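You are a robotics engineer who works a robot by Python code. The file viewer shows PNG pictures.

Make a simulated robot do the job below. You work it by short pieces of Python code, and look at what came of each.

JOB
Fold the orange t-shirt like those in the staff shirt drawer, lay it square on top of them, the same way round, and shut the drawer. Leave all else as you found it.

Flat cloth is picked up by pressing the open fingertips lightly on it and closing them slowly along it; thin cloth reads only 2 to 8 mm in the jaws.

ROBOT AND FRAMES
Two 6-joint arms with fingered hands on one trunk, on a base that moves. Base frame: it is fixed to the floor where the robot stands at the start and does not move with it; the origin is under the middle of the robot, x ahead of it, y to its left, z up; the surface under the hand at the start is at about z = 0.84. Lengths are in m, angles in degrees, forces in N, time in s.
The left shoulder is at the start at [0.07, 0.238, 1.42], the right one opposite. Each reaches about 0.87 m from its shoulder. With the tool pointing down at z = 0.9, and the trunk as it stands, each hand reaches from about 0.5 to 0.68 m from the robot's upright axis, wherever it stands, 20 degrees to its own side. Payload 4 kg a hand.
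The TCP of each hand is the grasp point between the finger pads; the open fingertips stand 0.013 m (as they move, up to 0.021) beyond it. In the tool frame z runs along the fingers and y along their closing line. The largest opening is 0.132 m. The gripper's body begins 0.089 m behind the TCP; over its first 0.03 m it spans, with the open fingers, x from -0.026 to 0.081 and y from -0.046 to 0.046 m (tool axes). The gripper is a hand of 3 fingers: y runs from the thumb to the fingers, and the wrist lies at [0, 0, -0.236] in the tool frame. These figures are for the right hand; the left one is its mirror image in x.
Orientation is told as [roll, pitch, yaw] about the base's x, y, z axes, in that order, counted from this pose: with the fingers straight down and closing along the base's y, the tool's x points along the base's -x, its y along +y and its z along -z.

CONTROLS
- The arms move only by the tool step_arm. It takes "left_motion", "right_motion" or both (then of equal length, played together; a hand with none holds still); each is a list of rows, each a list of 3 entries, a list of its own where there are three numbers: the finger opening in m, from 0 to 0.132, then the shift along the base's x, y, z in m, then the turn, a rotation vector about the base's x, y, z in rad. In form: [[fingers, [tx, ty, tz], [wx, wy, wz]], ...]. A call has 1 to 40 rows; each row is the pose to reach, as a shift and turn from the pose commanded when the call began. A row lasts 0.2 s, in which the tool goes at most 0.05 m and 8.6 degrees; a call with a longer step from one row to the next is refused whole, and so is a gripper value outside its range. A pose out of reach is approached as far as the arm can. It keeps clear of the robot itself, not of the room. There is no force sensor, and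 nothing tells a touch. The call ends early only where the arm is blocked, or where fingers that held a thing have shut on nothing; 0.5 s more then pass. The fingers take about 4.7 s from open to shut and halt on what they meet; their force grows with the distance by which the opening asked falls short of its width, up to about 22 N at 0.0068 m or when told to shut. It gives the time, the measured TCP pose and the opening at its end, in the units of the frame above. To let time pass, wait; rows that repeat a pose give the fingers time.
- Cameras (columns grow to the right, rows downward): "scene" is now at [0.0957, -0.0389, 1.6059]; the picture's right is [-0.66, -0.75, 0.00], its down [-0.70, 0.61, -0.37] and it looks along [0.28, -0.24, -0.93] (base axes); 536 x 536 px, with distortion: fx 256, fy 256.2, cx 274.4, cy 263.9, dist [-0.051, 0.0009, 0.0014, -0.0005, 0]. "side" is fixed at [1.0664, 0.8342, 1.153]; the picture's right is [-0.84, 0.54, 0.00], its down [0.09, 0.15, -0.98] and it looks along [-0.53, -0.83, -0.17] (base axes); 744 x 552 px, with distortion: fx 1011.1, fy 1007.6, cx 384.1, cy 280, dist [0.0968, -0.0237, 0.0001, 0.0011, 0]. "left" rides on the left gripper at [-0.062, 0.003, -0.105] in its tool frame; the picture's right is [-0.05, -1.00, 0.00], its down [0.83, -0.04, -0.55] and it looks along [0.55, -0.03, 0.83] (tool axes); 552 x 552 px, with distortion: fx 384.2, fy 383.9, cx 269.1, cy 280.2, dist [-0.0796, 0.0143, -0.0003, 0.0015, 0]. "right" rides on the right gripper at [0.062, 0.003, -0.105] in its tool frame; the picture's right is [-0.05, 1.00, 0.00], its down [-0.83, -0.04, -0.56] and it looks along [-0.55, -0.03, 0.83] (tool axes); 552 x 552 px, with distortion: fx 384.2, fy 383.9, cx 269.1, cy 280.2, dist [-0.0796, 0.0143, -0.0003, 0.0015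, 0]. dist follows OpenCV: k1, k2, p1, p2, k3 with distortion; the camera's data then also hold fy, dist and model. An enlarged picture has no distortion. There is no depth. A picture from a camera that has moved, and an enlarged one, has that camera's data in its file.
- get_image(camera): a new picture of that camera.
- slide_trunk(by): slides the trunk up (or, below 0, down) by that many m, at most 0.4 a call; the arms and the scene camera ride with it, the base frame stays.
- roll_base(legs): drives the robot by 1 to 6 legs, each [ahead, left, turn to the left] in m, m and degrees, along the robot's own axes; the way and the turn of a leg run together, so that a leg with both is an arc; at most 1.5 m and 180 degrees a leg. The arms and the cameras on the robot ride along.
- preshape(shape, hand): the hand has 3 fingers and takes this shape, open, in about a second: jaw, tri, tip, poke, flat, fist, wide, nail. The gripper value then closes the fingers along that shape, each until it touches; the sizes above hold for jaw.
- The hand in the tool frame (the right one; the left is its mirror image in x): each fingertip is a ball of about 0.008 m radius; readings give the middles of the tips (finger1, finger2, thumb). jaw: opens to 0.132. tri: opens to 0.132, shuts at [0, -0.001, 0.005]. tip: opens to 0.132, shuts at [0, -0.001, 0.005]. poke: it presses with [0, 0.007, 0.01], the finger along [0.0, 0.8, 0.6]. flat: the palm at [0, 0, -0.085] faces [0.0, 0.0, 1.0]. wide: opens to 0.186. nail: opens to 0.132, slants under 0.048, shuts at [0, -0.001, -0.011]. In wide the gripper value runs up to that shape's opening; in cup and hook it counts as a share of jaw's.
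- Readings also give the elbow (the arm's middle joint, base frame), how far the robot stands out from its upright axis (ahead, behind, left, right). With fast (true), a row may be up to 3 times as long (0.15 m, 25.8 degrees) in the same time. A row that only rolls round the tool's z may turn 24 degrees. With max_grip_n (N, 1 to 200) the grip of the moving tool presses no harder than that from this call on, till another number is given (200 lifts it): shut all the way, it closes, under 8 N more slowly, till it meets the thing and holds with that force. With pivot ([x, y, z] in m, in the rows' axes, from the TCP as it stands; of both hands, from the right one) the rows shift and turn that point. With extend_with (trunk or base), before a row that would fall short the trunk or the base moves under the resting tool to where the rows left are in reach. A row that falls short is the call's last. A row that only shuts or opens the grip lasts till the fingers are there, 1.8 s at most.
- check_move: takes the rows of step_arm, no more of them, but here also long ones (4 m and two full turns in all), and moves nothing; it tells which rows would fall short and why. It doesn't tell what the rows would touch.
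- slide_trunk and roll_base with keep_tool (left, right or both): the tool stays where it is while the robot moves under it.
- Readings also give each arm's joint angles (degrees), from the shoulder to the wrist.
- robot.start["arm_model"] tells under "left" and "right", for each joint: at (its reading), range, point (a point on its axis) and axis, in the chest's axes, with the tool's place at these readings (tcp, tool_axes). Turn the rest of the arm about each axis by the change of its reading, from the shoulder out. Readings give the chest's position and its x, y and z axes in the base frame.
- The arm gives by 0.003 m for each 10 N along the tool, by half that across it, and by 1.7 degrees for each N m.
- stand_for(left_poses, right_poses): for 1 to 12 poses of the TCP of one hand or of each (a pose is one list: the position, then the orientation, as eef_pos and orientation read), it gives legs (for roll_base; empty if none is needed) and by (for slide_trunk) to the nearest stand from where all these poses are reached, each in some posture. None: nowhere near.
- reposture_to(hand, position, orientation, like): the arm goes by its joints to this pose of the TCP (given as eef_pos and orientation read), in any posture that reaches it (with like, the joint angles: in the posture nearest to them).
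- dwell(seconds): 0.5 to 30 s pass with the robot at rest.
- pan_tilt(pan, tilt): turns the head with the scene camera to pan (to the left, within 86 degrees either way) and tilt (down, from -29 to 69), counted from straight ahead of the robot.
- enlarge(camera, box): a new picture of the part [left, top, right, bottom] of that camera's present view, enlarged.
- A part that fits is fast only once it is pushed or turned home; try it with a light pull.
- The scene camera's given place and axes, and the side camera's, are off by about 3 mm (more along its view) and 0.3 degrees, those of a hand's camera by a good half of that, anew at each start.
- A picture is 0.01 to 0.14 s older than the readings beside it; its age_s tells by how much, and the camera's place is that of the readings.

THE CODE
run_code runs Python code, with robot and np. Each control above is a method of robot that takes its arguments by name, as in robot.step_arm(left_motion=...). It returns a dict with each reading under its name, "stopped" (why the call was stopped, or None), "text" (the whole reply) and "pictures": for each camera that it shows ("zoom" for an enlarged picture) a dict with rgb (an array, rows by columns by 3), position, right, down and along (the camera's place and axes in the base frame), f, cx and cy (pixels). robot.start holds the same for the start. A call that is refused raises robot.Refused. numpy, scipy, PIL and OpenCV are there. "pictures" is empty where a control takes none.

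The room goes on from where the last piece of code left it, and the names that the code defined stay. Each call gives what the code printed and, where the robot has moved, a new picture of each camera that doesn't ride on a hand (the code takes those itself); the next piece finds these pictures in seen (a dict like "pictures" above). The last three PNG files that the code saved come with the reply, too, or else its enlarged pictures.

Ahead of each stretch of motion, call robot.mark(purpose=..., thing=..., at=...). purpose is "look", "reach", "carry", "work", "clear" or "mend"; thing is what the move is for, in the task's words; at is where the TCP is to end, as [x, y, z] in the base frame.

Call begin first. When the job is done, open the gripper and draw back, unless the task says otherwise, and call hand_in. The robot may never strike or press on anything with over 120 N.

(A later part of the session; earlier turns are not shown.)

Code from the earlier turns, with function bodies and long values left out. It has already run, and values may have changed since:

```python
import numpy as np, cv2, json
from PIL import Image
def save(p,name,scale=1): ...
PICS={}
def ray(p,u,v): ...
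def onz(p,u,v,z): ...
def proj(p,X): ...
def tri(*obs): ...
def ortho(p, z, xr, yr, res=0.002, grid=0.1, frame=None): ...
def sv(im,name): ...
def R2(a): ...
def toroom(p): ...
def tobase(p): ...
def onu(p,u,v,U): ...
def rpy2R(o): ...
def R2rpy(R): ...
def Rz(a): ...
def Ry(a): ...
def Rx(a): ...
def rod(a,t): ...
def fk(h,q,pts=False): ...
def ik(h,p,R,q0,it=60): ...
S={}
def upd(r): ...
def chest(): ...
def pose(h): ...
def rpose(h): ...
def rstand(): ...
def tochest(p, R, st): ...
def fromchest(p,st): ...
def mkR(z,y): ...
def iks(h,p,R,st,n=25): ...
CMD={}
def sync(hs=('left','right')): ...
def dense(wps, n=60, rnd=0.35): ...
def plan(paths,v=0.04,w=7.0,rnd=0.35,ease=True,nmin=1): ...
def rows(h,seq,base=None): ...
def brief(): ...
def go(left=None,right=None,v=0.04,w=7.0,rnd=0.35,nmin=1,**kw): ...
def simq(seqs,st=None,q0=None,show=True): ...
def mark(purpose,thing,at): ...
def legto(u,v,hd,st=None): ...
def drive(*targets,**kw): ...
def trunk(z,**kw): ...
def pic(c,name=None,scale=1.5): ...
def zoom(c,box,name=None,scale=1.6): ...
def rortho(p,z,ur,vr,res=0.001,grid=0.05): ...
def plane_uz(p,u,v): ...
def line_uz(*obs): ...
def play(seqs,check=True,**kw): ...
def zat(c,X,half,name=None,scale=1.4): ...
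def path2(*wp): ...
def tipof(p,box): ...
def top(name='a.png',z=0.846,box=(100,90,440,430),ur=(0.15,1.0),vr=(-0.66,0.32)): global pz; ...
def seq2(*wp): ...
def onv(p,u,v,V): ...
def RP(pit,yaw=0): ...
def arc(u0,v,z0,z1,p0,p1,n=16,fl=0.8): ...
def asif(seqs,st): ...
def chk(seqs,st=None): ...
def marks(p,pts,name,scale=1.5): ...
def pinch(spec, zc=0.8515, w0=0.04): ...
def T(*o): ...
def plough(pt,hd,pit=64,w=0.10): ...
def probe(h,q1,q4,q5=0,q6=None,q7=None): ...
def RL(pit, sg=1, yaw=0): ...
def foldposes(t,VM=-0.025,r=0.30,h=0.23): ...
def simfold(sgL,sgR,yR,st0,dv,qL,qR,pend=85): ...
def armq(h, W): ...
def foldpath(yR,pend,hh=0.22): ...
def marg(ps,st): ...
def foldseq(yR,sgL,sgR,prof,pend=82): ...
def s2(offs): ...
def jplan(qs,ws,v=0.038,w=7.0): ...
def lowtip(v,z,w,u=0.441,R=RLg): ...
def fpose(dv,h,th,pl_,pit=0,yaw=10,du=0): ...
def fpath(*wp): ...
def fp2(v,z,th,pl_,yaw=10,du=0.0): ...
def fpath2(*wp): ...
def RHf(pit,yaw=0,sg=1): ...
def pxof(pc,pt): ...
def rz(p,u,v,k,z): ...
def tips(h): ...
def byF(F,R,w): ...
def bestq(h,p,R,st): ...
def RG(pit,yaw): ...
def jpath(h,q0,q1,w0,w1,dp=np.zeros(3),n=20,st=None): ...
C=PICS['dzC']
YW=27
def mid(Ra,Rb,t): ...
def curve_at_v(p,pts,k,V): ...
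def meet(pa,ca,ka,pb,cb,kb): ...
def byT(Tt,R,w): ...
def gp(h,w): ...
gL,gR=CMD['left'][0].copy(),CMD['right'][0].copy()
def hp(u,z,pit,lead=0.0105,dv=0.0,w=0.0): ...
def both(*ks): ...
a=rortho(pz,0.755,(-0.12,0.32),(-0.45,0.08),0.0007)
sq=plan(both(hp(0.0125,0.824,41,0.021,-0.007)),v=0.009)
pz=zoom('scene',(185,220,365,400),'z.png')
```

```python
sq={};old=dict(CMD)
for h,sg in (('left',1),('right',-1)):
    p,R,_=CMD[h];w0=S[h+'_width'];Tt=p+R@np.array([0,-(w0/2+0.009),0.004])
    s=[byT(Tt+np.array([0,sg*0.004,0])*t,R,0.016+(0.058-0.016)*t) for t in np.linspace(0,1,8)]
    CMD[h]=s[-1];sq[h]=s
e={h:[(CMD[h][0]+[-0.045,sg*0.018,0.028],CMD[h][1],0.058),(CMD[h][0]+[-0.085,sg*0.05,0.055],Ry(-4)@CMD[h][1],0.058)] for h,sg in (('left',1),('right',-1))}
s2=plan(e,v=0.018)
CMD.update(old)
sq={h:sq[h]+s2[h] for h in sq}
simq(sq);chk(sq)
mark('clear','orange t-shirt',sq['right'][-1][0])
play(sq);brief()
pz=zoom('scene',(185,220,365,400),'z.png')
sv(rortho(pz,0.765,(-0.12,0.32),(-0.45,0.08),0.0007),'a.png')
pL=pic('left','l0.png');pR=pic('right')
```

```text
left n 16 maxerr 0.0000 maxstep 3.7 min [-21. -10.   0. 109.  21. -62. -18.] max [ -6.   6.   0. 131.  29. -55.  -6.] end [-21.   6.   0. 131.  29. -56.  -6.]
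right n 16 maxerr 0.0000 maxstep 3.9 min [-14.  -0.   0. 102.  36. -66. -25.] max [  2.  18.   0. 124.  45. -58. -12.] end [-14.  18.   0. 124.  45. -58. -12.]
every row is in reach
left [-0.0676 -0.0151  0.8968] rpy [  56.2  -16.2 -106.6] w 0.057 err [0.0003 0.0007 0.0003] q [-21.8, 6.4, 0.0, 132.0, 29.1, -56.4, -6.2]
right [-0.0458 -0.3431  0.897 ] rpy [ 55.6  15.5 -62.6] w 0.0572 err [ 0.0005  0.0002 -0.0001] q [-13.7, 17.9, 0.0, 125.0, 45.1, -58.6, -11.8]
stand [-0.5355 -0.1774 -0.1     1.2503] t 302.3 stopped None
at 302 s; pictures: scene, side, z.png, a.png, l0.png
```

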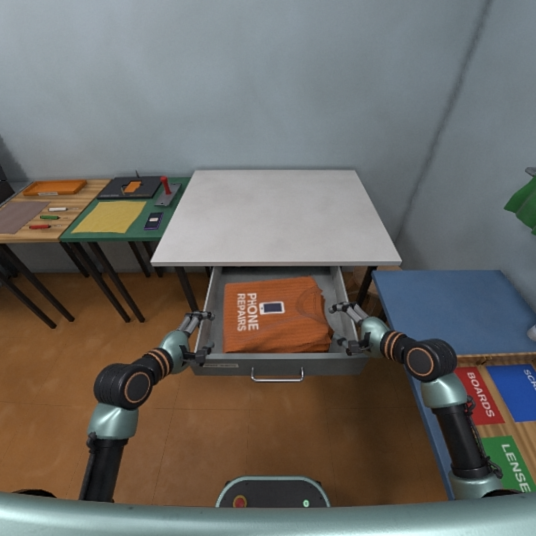

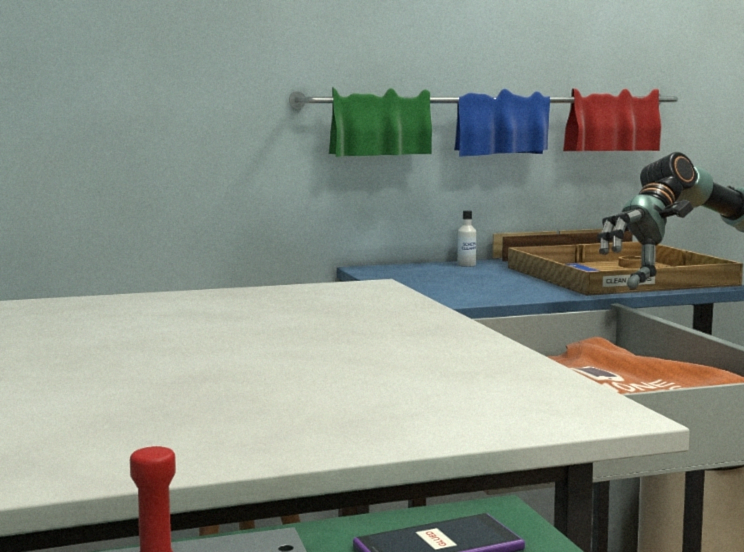

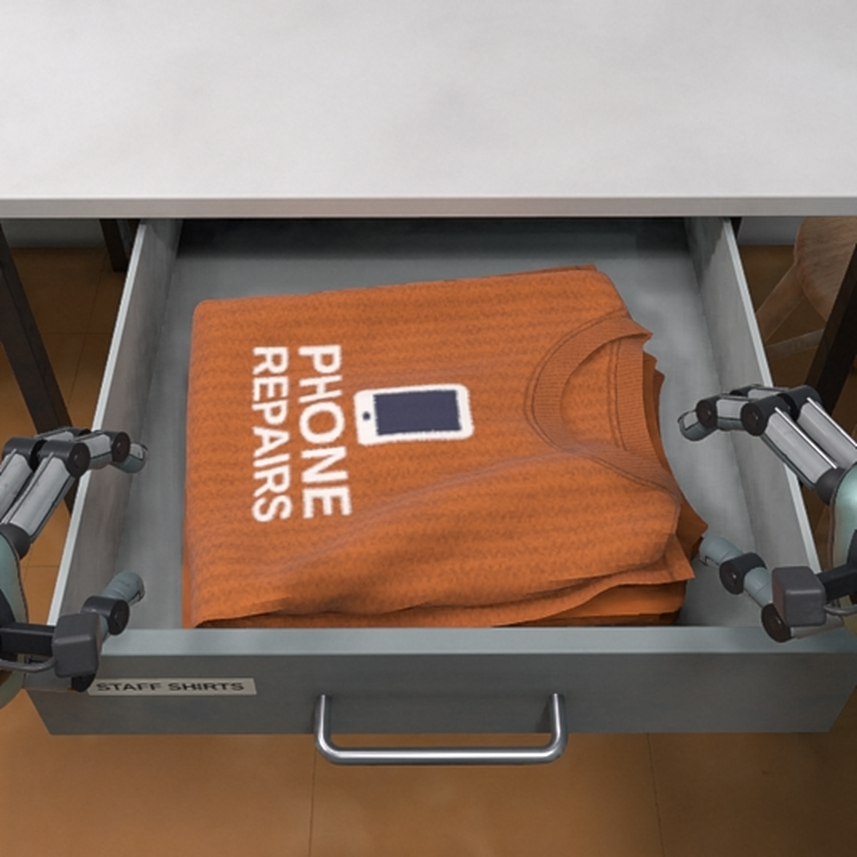

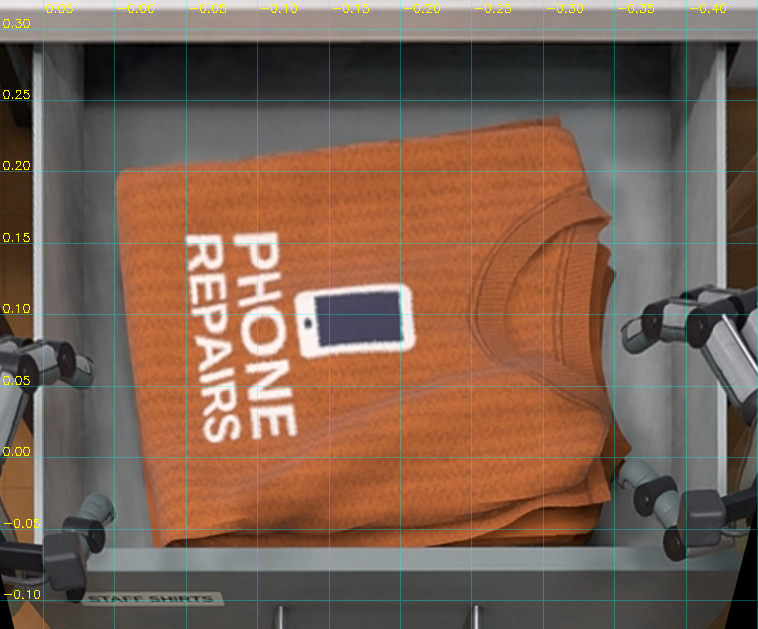

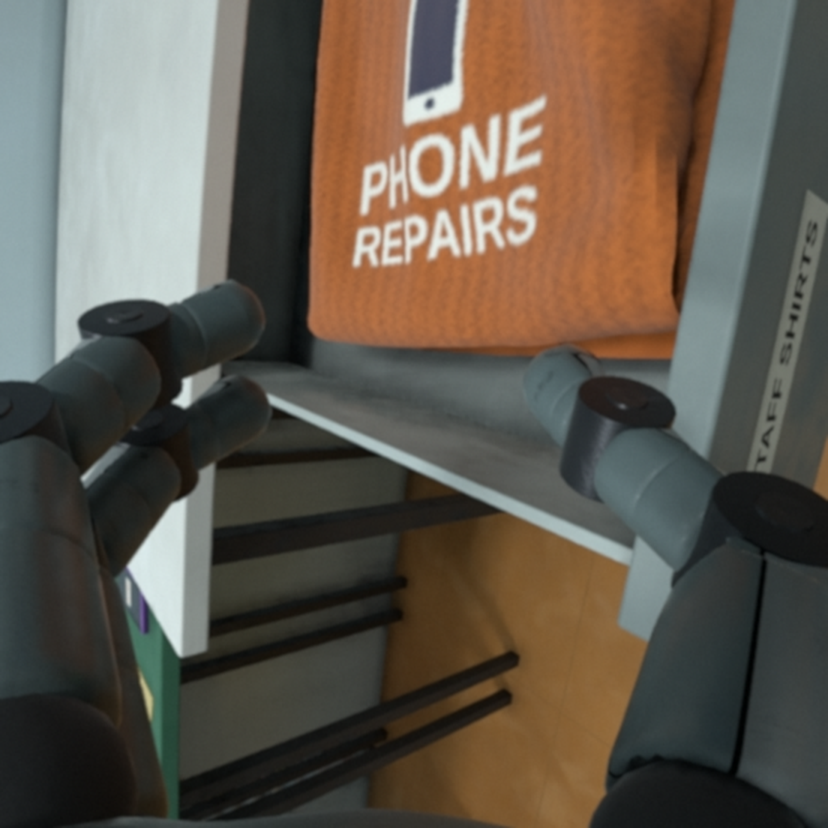

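```python
PICS['dzF']=pz
save(pR,'r0.png',1.5)
pD=zoom('side',(520,290,744,420),'z.png')
print('near-left',T((pz,195,623,1.6),(pL,679,325,1.5)),'far-left',T((pz,196,303,1.6),(pL,311,330,1.5)),'home button',T((pz,366,416,1.6),(pL,430,103,1.5)))
# stack outline (measured before) over the present view
im=Image.fromarray(pz['rgb']).resize((int(pz['rgb'].shape[1]*1.6),int(pz['rgb'].shape[0]*1.6)),Image.LANCZOS);im=np.array(im)
st_out=[(0.197,-0.005,0.746),(0.230,-0.317,0.740),(0.167,-0.354,0.735),(0.027,-0.369,0.728),(-0.032,-0.344,0.735),(-0.066,-0.024,0.746)]
for dz,col in ((0,(0,255,255)),(0.022,(0,255,0))):
    P=np.array([pxof(pz,np.array(p)+[0,0,dz])[0][:2]*1.6 for p in st_out]).astype(np.int32);cv2.polylines(im,[P],True,col,1,cv2.LINE_AA)
Image.fromarray(im).save('o.png')
```

```text
near-left (array([-0.065 , -0.0374,  0.777 ]), [0.0003, 0.0003]) far-left (array([ 0.1827, -0.0088,  0.7818]), [0.0032, 0.0032]) home button (array([ 0.0822, -0.1364,  0.7806]), [0.0004, 0.0004])
at 302 s; pictures: r0.png, z.png, o.png
```

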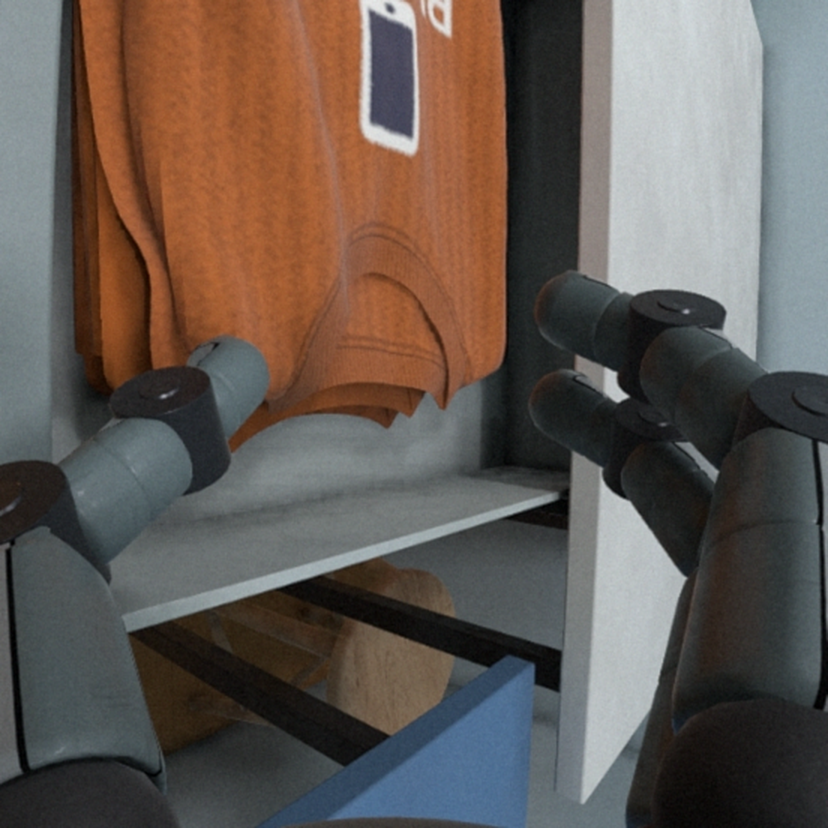

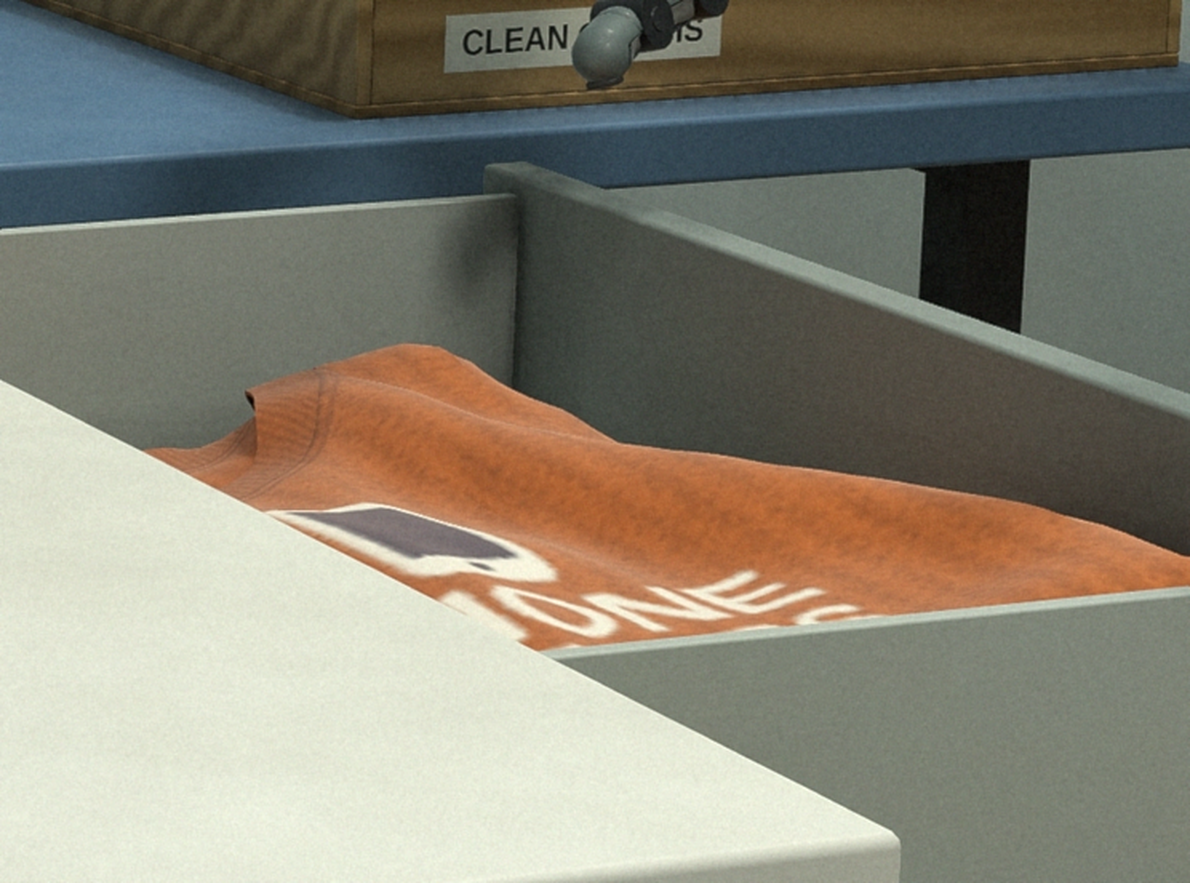

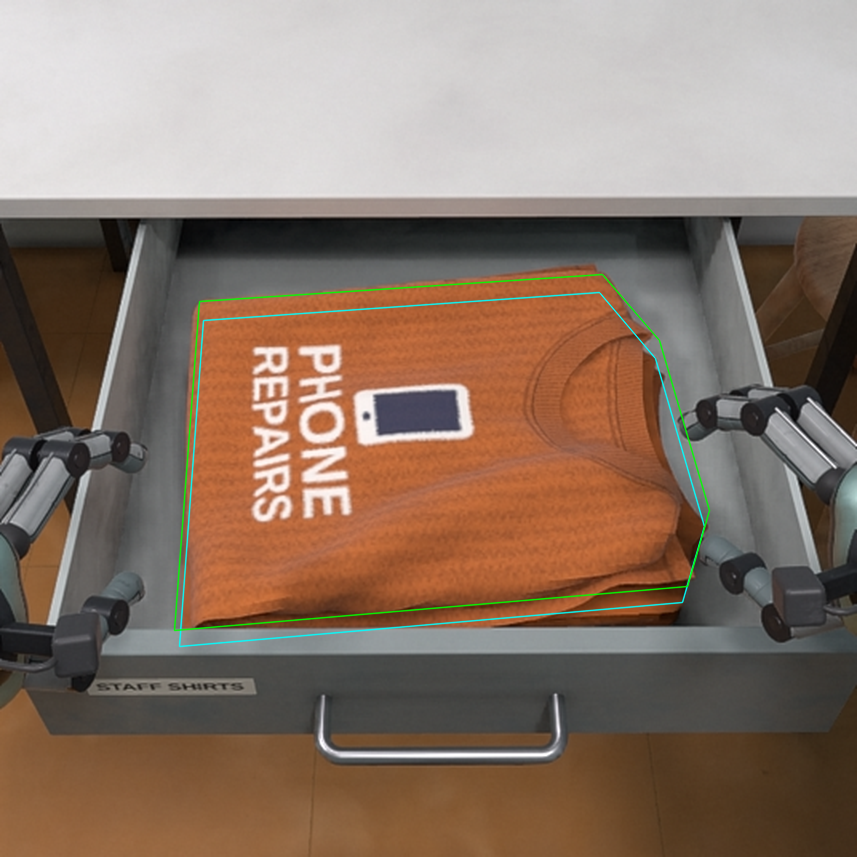

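```python
print('collar seam near',T((pD,325,372,1.6),(pz,662,496,1.6)),T((pD,325,372,1.6),(pR,295,392,1.5)))
print('home',T((pD,512,565,1.6),(pz,366,416,1.6)),T((pD,512,565,1.6),(pR,391,9,1.5)))
print('E',T((pD,750,574,1.6),(pz,349,516,1.6)))
rid=[(195,585),(260,572),(330,540),(400,495),(470,470),(540,452),(580,450)]
print(meet(pD,[(1180,552),(1100,524),(1000,498),(860,474),(720,455),(620,443),(480,415),(400,390)],1.6,pz,rid,1.6))
print(meet(pR,[(297,10),(320,110),(338,200),(343,270)],1.5,pz,rid,1.6))
print('shoulder',T((pD,415,345,1.6),(pz,668,540,1.6)))
zz=zoom('scene',(270,270,350,360),'z.png')
```

```text
collar seam near (array([ 0.0264, -0.3345,  0.7714]), [0.0016, 0.0016]) (array([ 0.0267, -0.3433,  0.7729]), [0.0041, 0.0041])
home (array([ 0.0866, -0.1345,  0.772 ]), [0.0021, 0.0021]) (array([ 0.088 , -0.1371,  0.7721]), [0.0047, 0.0047])
E (array([ 0.016 , -0.1271,  0.7637]), [0.0011, 0.0011])
[[-0.047 -0.037  0.788  0.   ]
 [-0.042 -0.06   0.79   0.   ]
 [-0.033 -0.088  0.79   0.001]
 [-0.016 -0.119  0.79   0.   ]
 [ 0.005 -0.148  0.789  0.002]
 [ 0.021 -0.173  0.788  0.001]
 [ 0.037 -0.21   0.787  0.   ]
 [ 0.047 -0.243  0.787  0.001]]
[[ 0.034 -0.167  0.766  0.001]
 [ 0.038 -0.186  0.768  0.001]
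 [ 0.047 -0.201  0.766  0.   ]
 [ 0.049 -0.22   0.769  0.001]
 [ 0.056 -0.235  0.768  0.001]
 [ 0.057 -0.254  0.773  0.001]
 [ 0.061 -0.266  0.77   0.   ]
 [ 0.061 -0.28   0.772  0.001]]
shoulder (array([-0.0061, -0.3344,  0.7759]), [0.004, 0.004])
at 302 s; pictures: z.png
```

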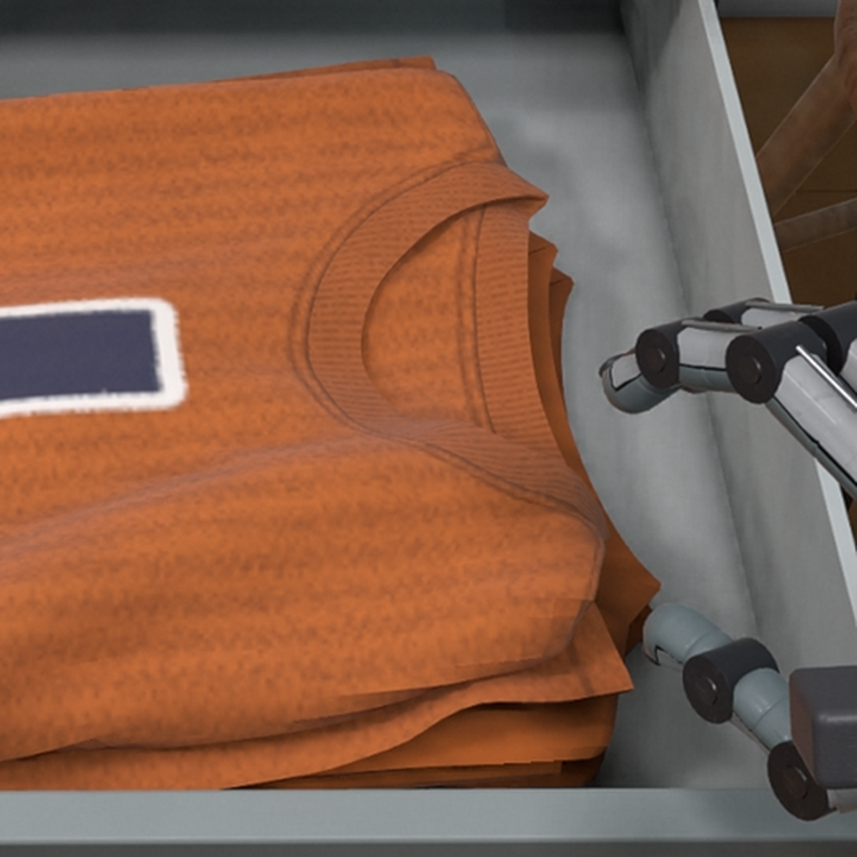

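```python
RS=RG(28,14);vS=-0.315;zS=0.772
pr,Rr,_=CMD['right'];old=dict(CMD)
s=plan({'right':[((-0.125,-0.345,0.885),mid(Rr,RS,0.5),0.035),((-0.155,-0.33,0.82),RS,0.016),((-0.138,vS,zS),RS,0.012)]},v=0.025)['right']
CMD['right']=s[-1]
us=[-0.130,-0.122,-0.114,-0.103,-0.088,-0.069]+list(np.linspace(-0.046,0.161,10))+[0.180,0.195,0.206,0.213,0.218,0.222]
s+=[(np.array([u,vS,zS]),RS,0.012) for u in us]
CMD.update(old)
print(np.array([np.r_[x[0],x[2]] for x in s[:14]]).round(3))
simq({'right':s});chk({'right':s+[(np.array([0.238,vS,zS]),RS,0.012)]})
sshut=s
```

```text
[[-0.056 -0.344  0.896  0.055]
 [-0.076 -0.344  0.893  0.049]
 [-0.099 -0.344  0.889  0.043]
 [-0.12  -0.344  0.881  0.035]
 [-0.135 -0.34   0.863  0.029]
 [-0.145 -0.335  0.842  0.023]
 [-0.151 -0.33   0.821  0.016]
 [-0.147 -0.323  0.799  0.014]
 [-0.141 -0.318  0.781  0.013]
 [-0.138 -0.315  0.772  0.012]
 [-0.13  -0.315  0.772  0.012]
 [-0.122 -0.315  0.772  0.012]
 [-0.114 -0.315  0.772  0.012]
 [-0.103 -0.315  0.772  0.012]]
right n 32 maxerr 0.0000 maxstep 10.6 min [-44. -11.   0.  44.  25. -59. -54.] max [ 30.  18.   0. 135.  45. -17. -11.] end [ 30.  -4.   0.  44.  39. -17. -40.]
right hand would fall short: row 8, 9, 10, 11, 12, 13, 14, 15, 16, 17, 18, 19, 20, 21, 22, 23, 24, 25, 26, 27, 28, 29, 30, 31, 32, 33 (row 8: the arm would meet the robot's body; short by 0.022 m and 0.0 degrees; another posture of the arm reaches the last pose; with extend_with the robot looks for a place from which the rows are in reach)
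at 302 s; pictures: scene, side
```

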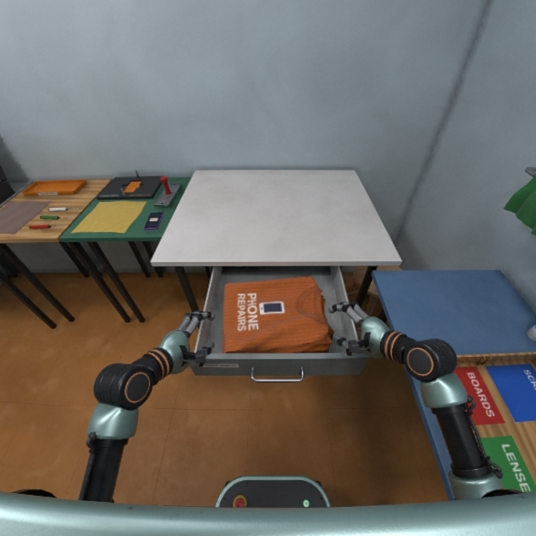

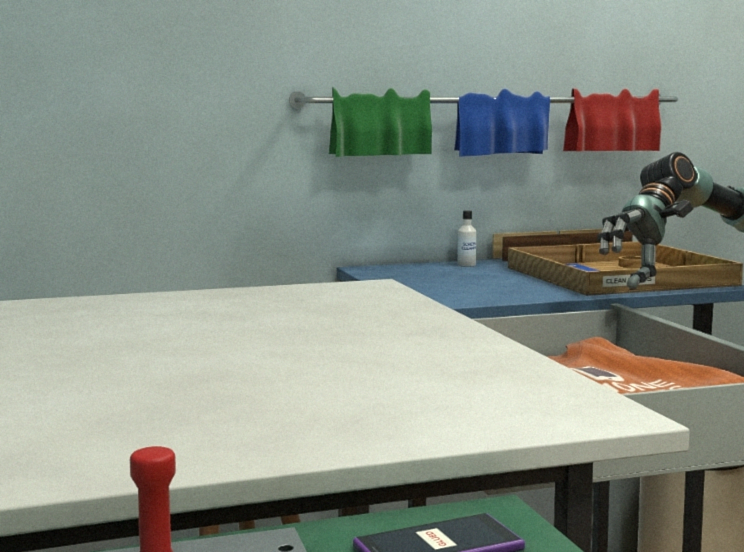

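```python
vS=-0.358
pr,Rr,_=CMD['right'];old=dict(CMD)
s=plan({'right':[((-0.125,-0.355,0.885),mid(Rr,RS,0.5),0.035),((-0.155,-0.358,0.82),RS,0.016),((-0.138,vS,zS),RS,0.012)]},v=0.025)['right']
s+=[(np.array([u,vS,zS]),RS,0.012) for u in us]
simq({'right':s})
t=robot.check_move(right_motion=rows('right',s+[(np.array([0.238,vS,zS]),RS,0.012)]))['text'];print(t.split('\n')[0])
if 'would fall short' not in t:
    mark('work','staff shirt drawer',s[-1][0])
    play({'right':s});brief()
    pR=pic('right','r0.png');pz=zoom('scene',(195,225,365,325),'z.png')
```

```text
right n 32 maxerr 0.0000 maxstep 8.4 min [-43.  -0.   0.  45.  31. -59. -46.] max [ 30.  18.   0. 135.  48. -19. -10.] end [ 30.  -0.   0.  45.  48. -19. -46.]
every row is in reach
left [-0.068  -0.0149  0.897 ] rpy [  56.3  -16.2 -106.6] w 0.057 err [-0.0002  0.0008  0.0005] q [-21.8, 6.4, 0.0, 132.0, 29.1, -56.4, -6.2]
right [ 0.2164 -0.3579  0.7669] rpy [ 62.2   6.7 -77.5] w 0.0121 err [-0.0056  0.0001 -0.0051] q [28.6, 0.1, 0.0, 47.3, 46.0, -20.3, -44.2]
stand [-0.5355 -0.1774 -0.1     1.2503] t 309.0 stopped None
at 309 s; pictures: scene, side, r0.png, z.png
```

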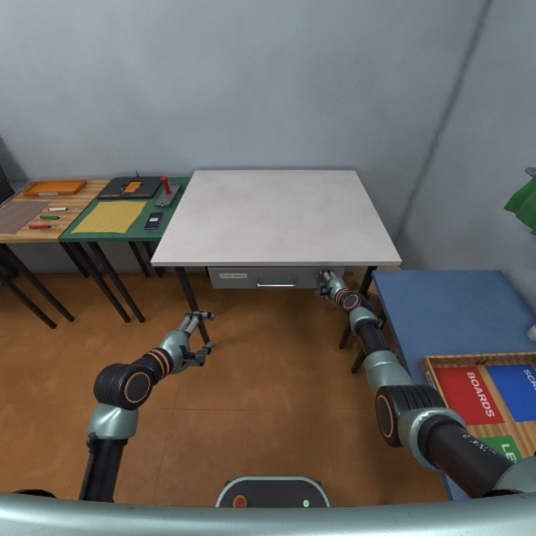

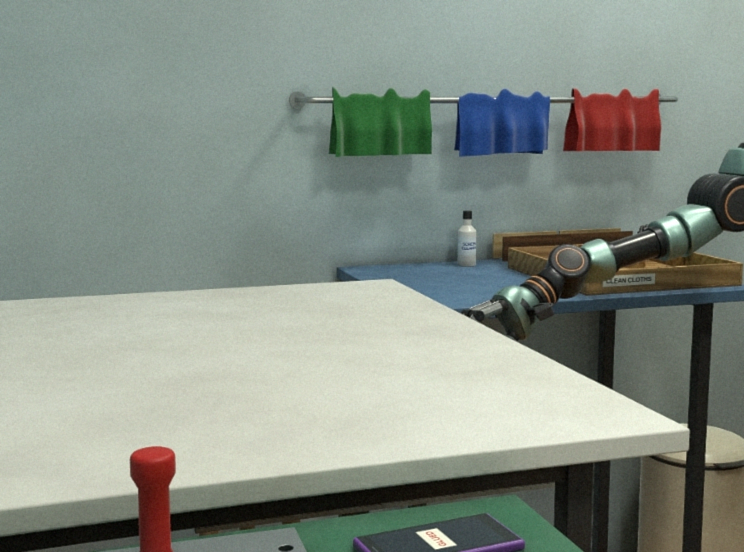

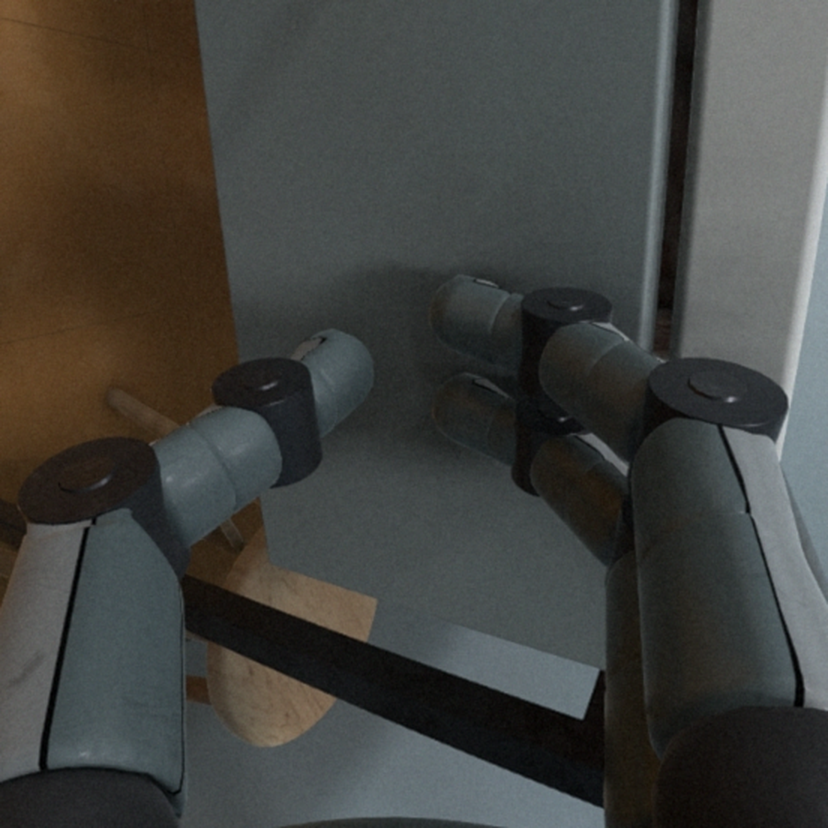

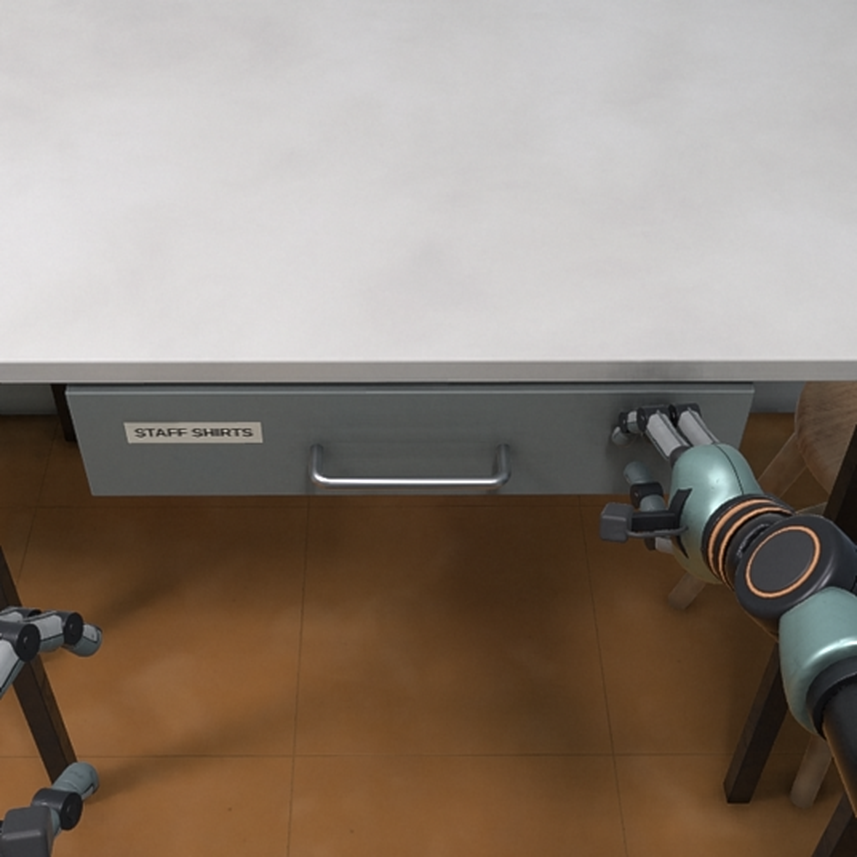

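```python
def hb():
    z=zoom('scene',(245,262,310,302));return z
z0=hb();u0=rpose('right')[0][0]
play({'right':[(np.array([u,vS,zS]),RS,0.012) for u in (0.226,0.229)]});brief();print('moved',rpose('right')[0][0]-u0)
z1=hb()
ims=[]
for z in (z0,z1):
    im=z['rgb'].copy()
    for P in [(0.205,-0.15,0.755),(0.205,-0.22,0.755),(0.24,-0.187,0.812),(0.24,-0.187,0.70),(0.24,-0.187,0.84)]:
        c=pxof(z,P)[0][:2];cv2.circle(im,(int(round(c[0])),int(round(c[1]))),2,(255,0,0),-1)
    ims.append(im)
Image.fromarray(np.vstack(ims)).resize((int(ims[0].shape[1]*1.5),int(ims[0].shape[0]*3))).save('z.png')
pR=pic('right','r0.png')
```

```text
left [-0.0685 -0.0148  0.8972] rpy [  56.3  -16.2 -106.6] w 0.057 err [-0.0006  0.0009  0.0007] q [-21.8, 6.4, 0.0, 132.0, 29.1, -56.4, -6.2]
right [ 0.223 -0.358  0.767] rpy [ 62.2   6.6 -77.5] w 0.0121 err [-0.006  0.    -0.005] q [30.6, 0.1, 0.0, 43.9, 48.7, -19.3, -47.2]
stand [-0.5355 -0.1773 -0.1     1.2503] t 309.8 stopped None
moved 0.006621705039403486
at 310 s; pictures: scene, side, z.png, r0.png
```

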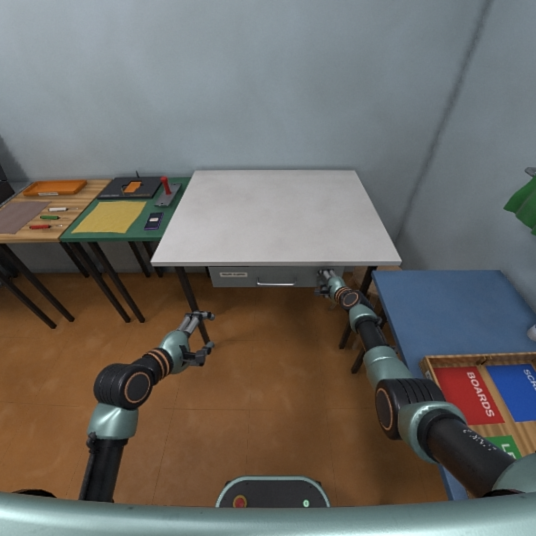

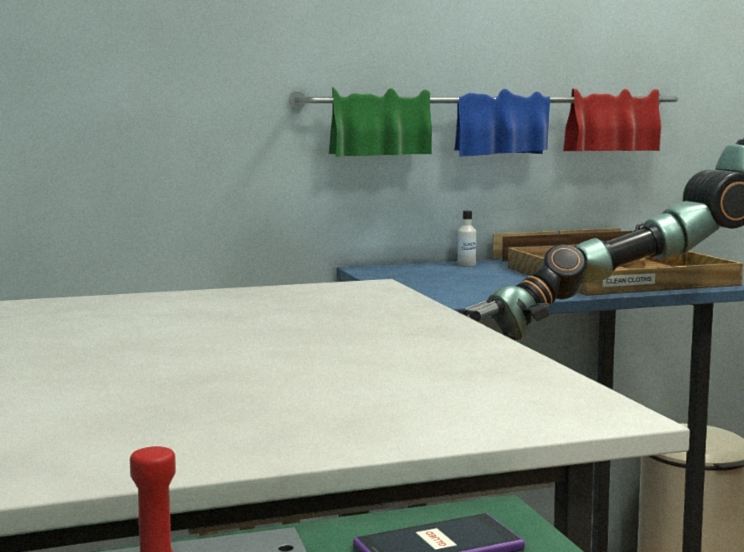

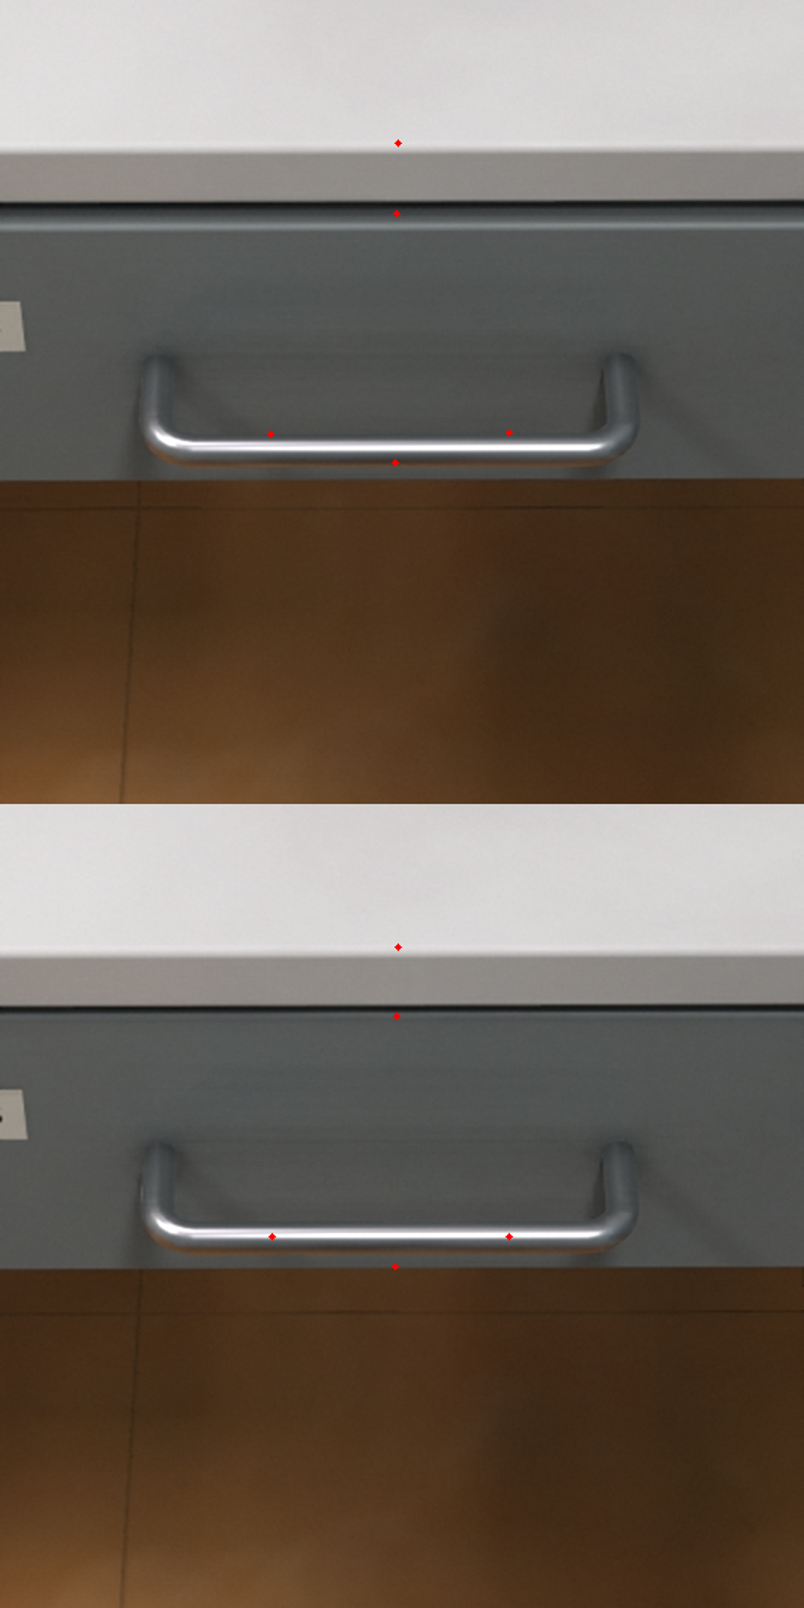

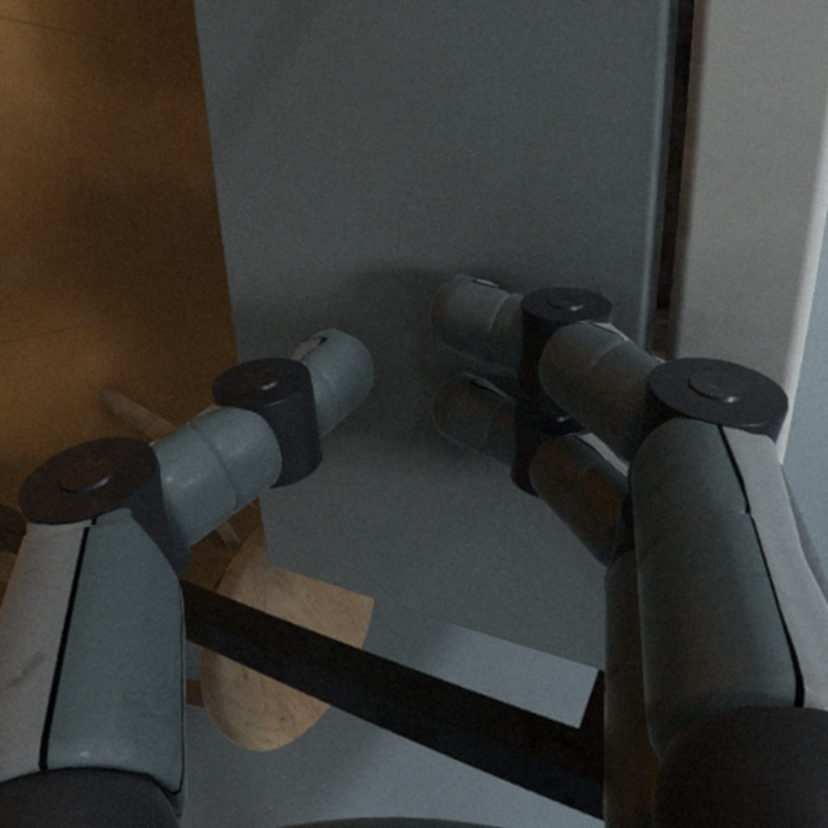

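```python
u0=rpose('right')[0][0]
play({'right':[(np.array([0.2335,vS,zS]),RS,0.012)]});brief();print('moved',rpose('right')[0][0]-u0)
z2=hb()
def prof(z):
    g=z['rgb'].astype(float).mean(2)[:,230:300].mean(1);return g
for z in (z0,z1,z2):
    g=prof(z);print('bar row',260+np.argmax(g[260:330]),'lower edge',305+np.argmin(np.diff(g[305:335])),'rim',80+np.argmin(np.diff(g[80:120])))
```

```text
left [-0.07   -0.0148  0.8979] rpy [  56.4  -16.2 -106.6] w 0.057 err [-0.0021  0.001   0.0014] q [-21.9, 6.4, 0.0, 132.0, 29.1, -56.4, -6.2]
right [ 0.2244 -0.3577  0.7678] rpy [ 62.5   6.5 -77.5] w 0.0121 err [-0.0091  0.0003 -0.0042] q [31.4, 0.1, 0.0, 42.3, 50.7, -18.6, -49.3]
stand [-0.5357 -0.1774 -0.1     1.2503] t 310.5 stopped None
moved 0.0013808854142965399
bar row 299 lower edge 318 rim 101
bar row 287 lower edge 308 rim 101
bar row 286 lower edge 308 rim 101
at 310 s; pictures: scene, side, 452_zoom.png
```

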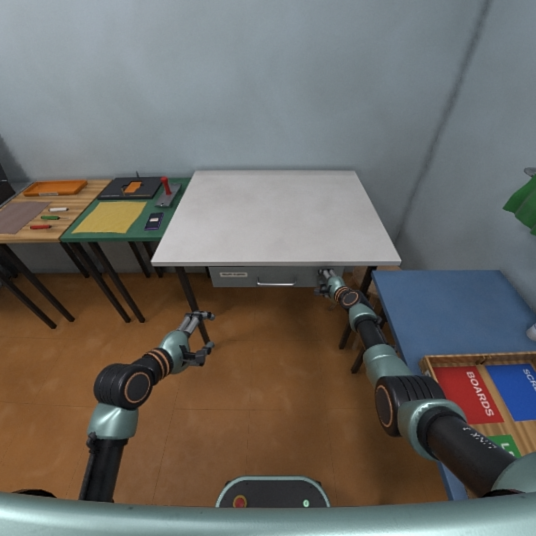

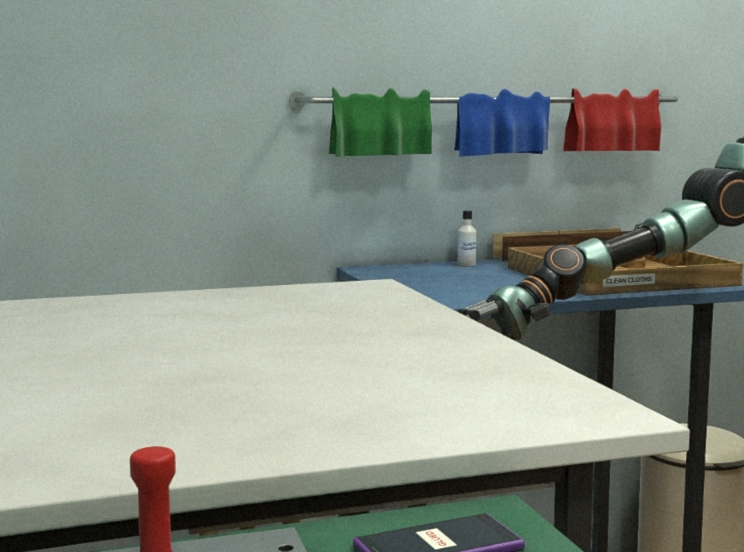

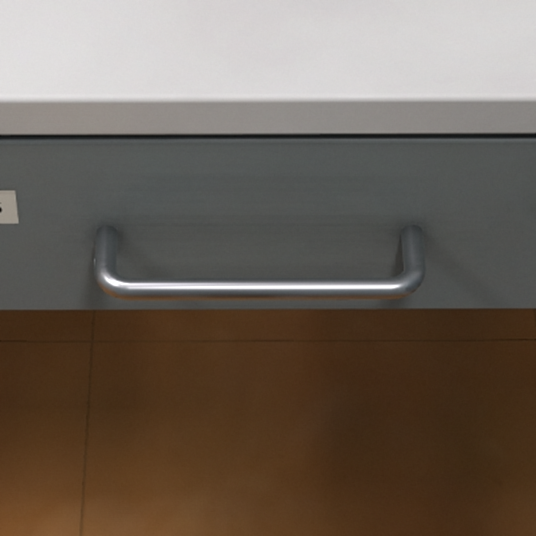

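```python
pe=np.array([-0.03,-0.365,0.89])
sq=plan({'right':[((0.185,vS,0.775),RS,0.012),((0.09,-0.362,0.825),RS,0.04),(pe,RG(34,14),0.065)]},v=0.03)
simq(sq)
mark('clear','staff shirt drawer',pe)
play(sq);brief()
z3=hb();g=prof(z3);print('bar row',260+np.argmax(g[260:330]),'lower edge',305+np.argmin(np.diff(g[305:335])),'rim',80+np.argmin(np.diff(g[80:120])))
pS=pic('scene','s0.png');save(PICS['s0'],'start.png',1.5);save(PICS['side0'],'side0.png',1.0)
```

```text
right n 12 maxerr 0.0000 maxstep 10.9 min [-16.  -0.   0.  42.  18. -55. -49.] max [ 31.   3.   0. 127.  51. -19.  -8.] end [-16.   3.   0. 127.  18. -55.  -8.]
left [-0.0678 -0.0148  0.8969] rpy [  56.2  -16.2 -106.6] w 0.057 err [0.     0.0009 0.0004] q [-21.8, 6.5, 0.0, 132.0, 29.1, -56.4, -6.2]
right [-0.0303 -0.3649  0.8902] rpy [ 57.    7.9 -78.4] w 0.064 err [-0.0003  0.0001  0.0002] q [-16.8, 3.1, 0.0, 127.4, 18.4, -55.1, -7.6]
stand [-0.5355 -0.1774 -0.1     1.2503] t 313.3 stopped None
bar row 287 lower edge 308 rim 101
at 313 s; pictures: scene, side, s0.png, start.png, side0.png
```

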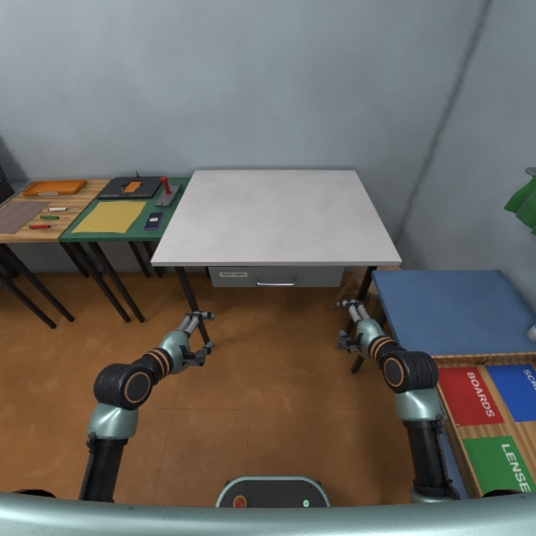

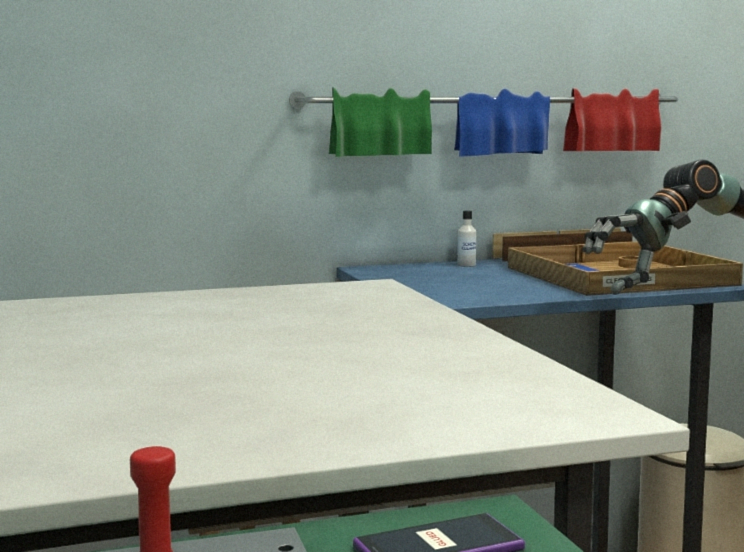

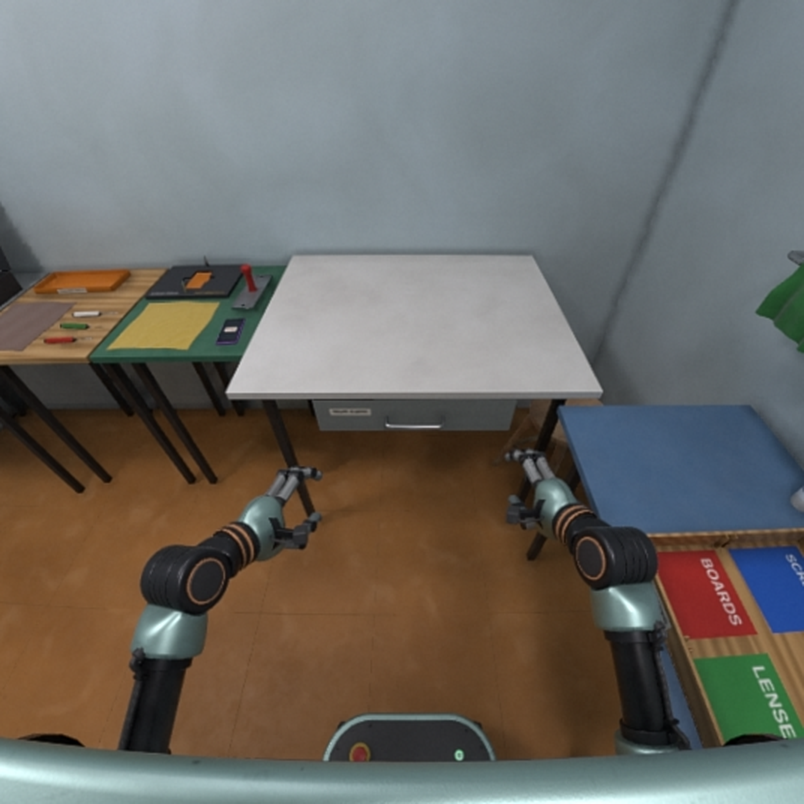

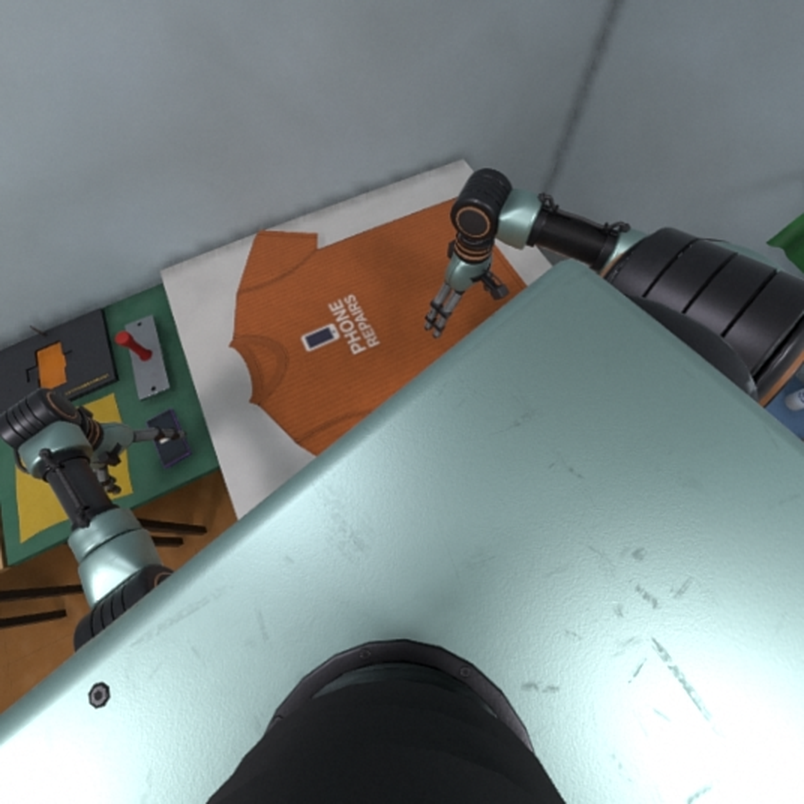

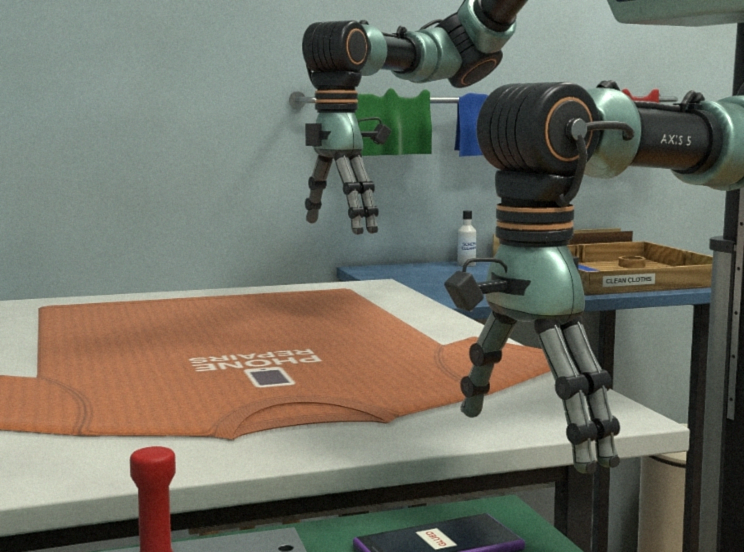

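Request:
hand_in()

```text
Handed in.
```

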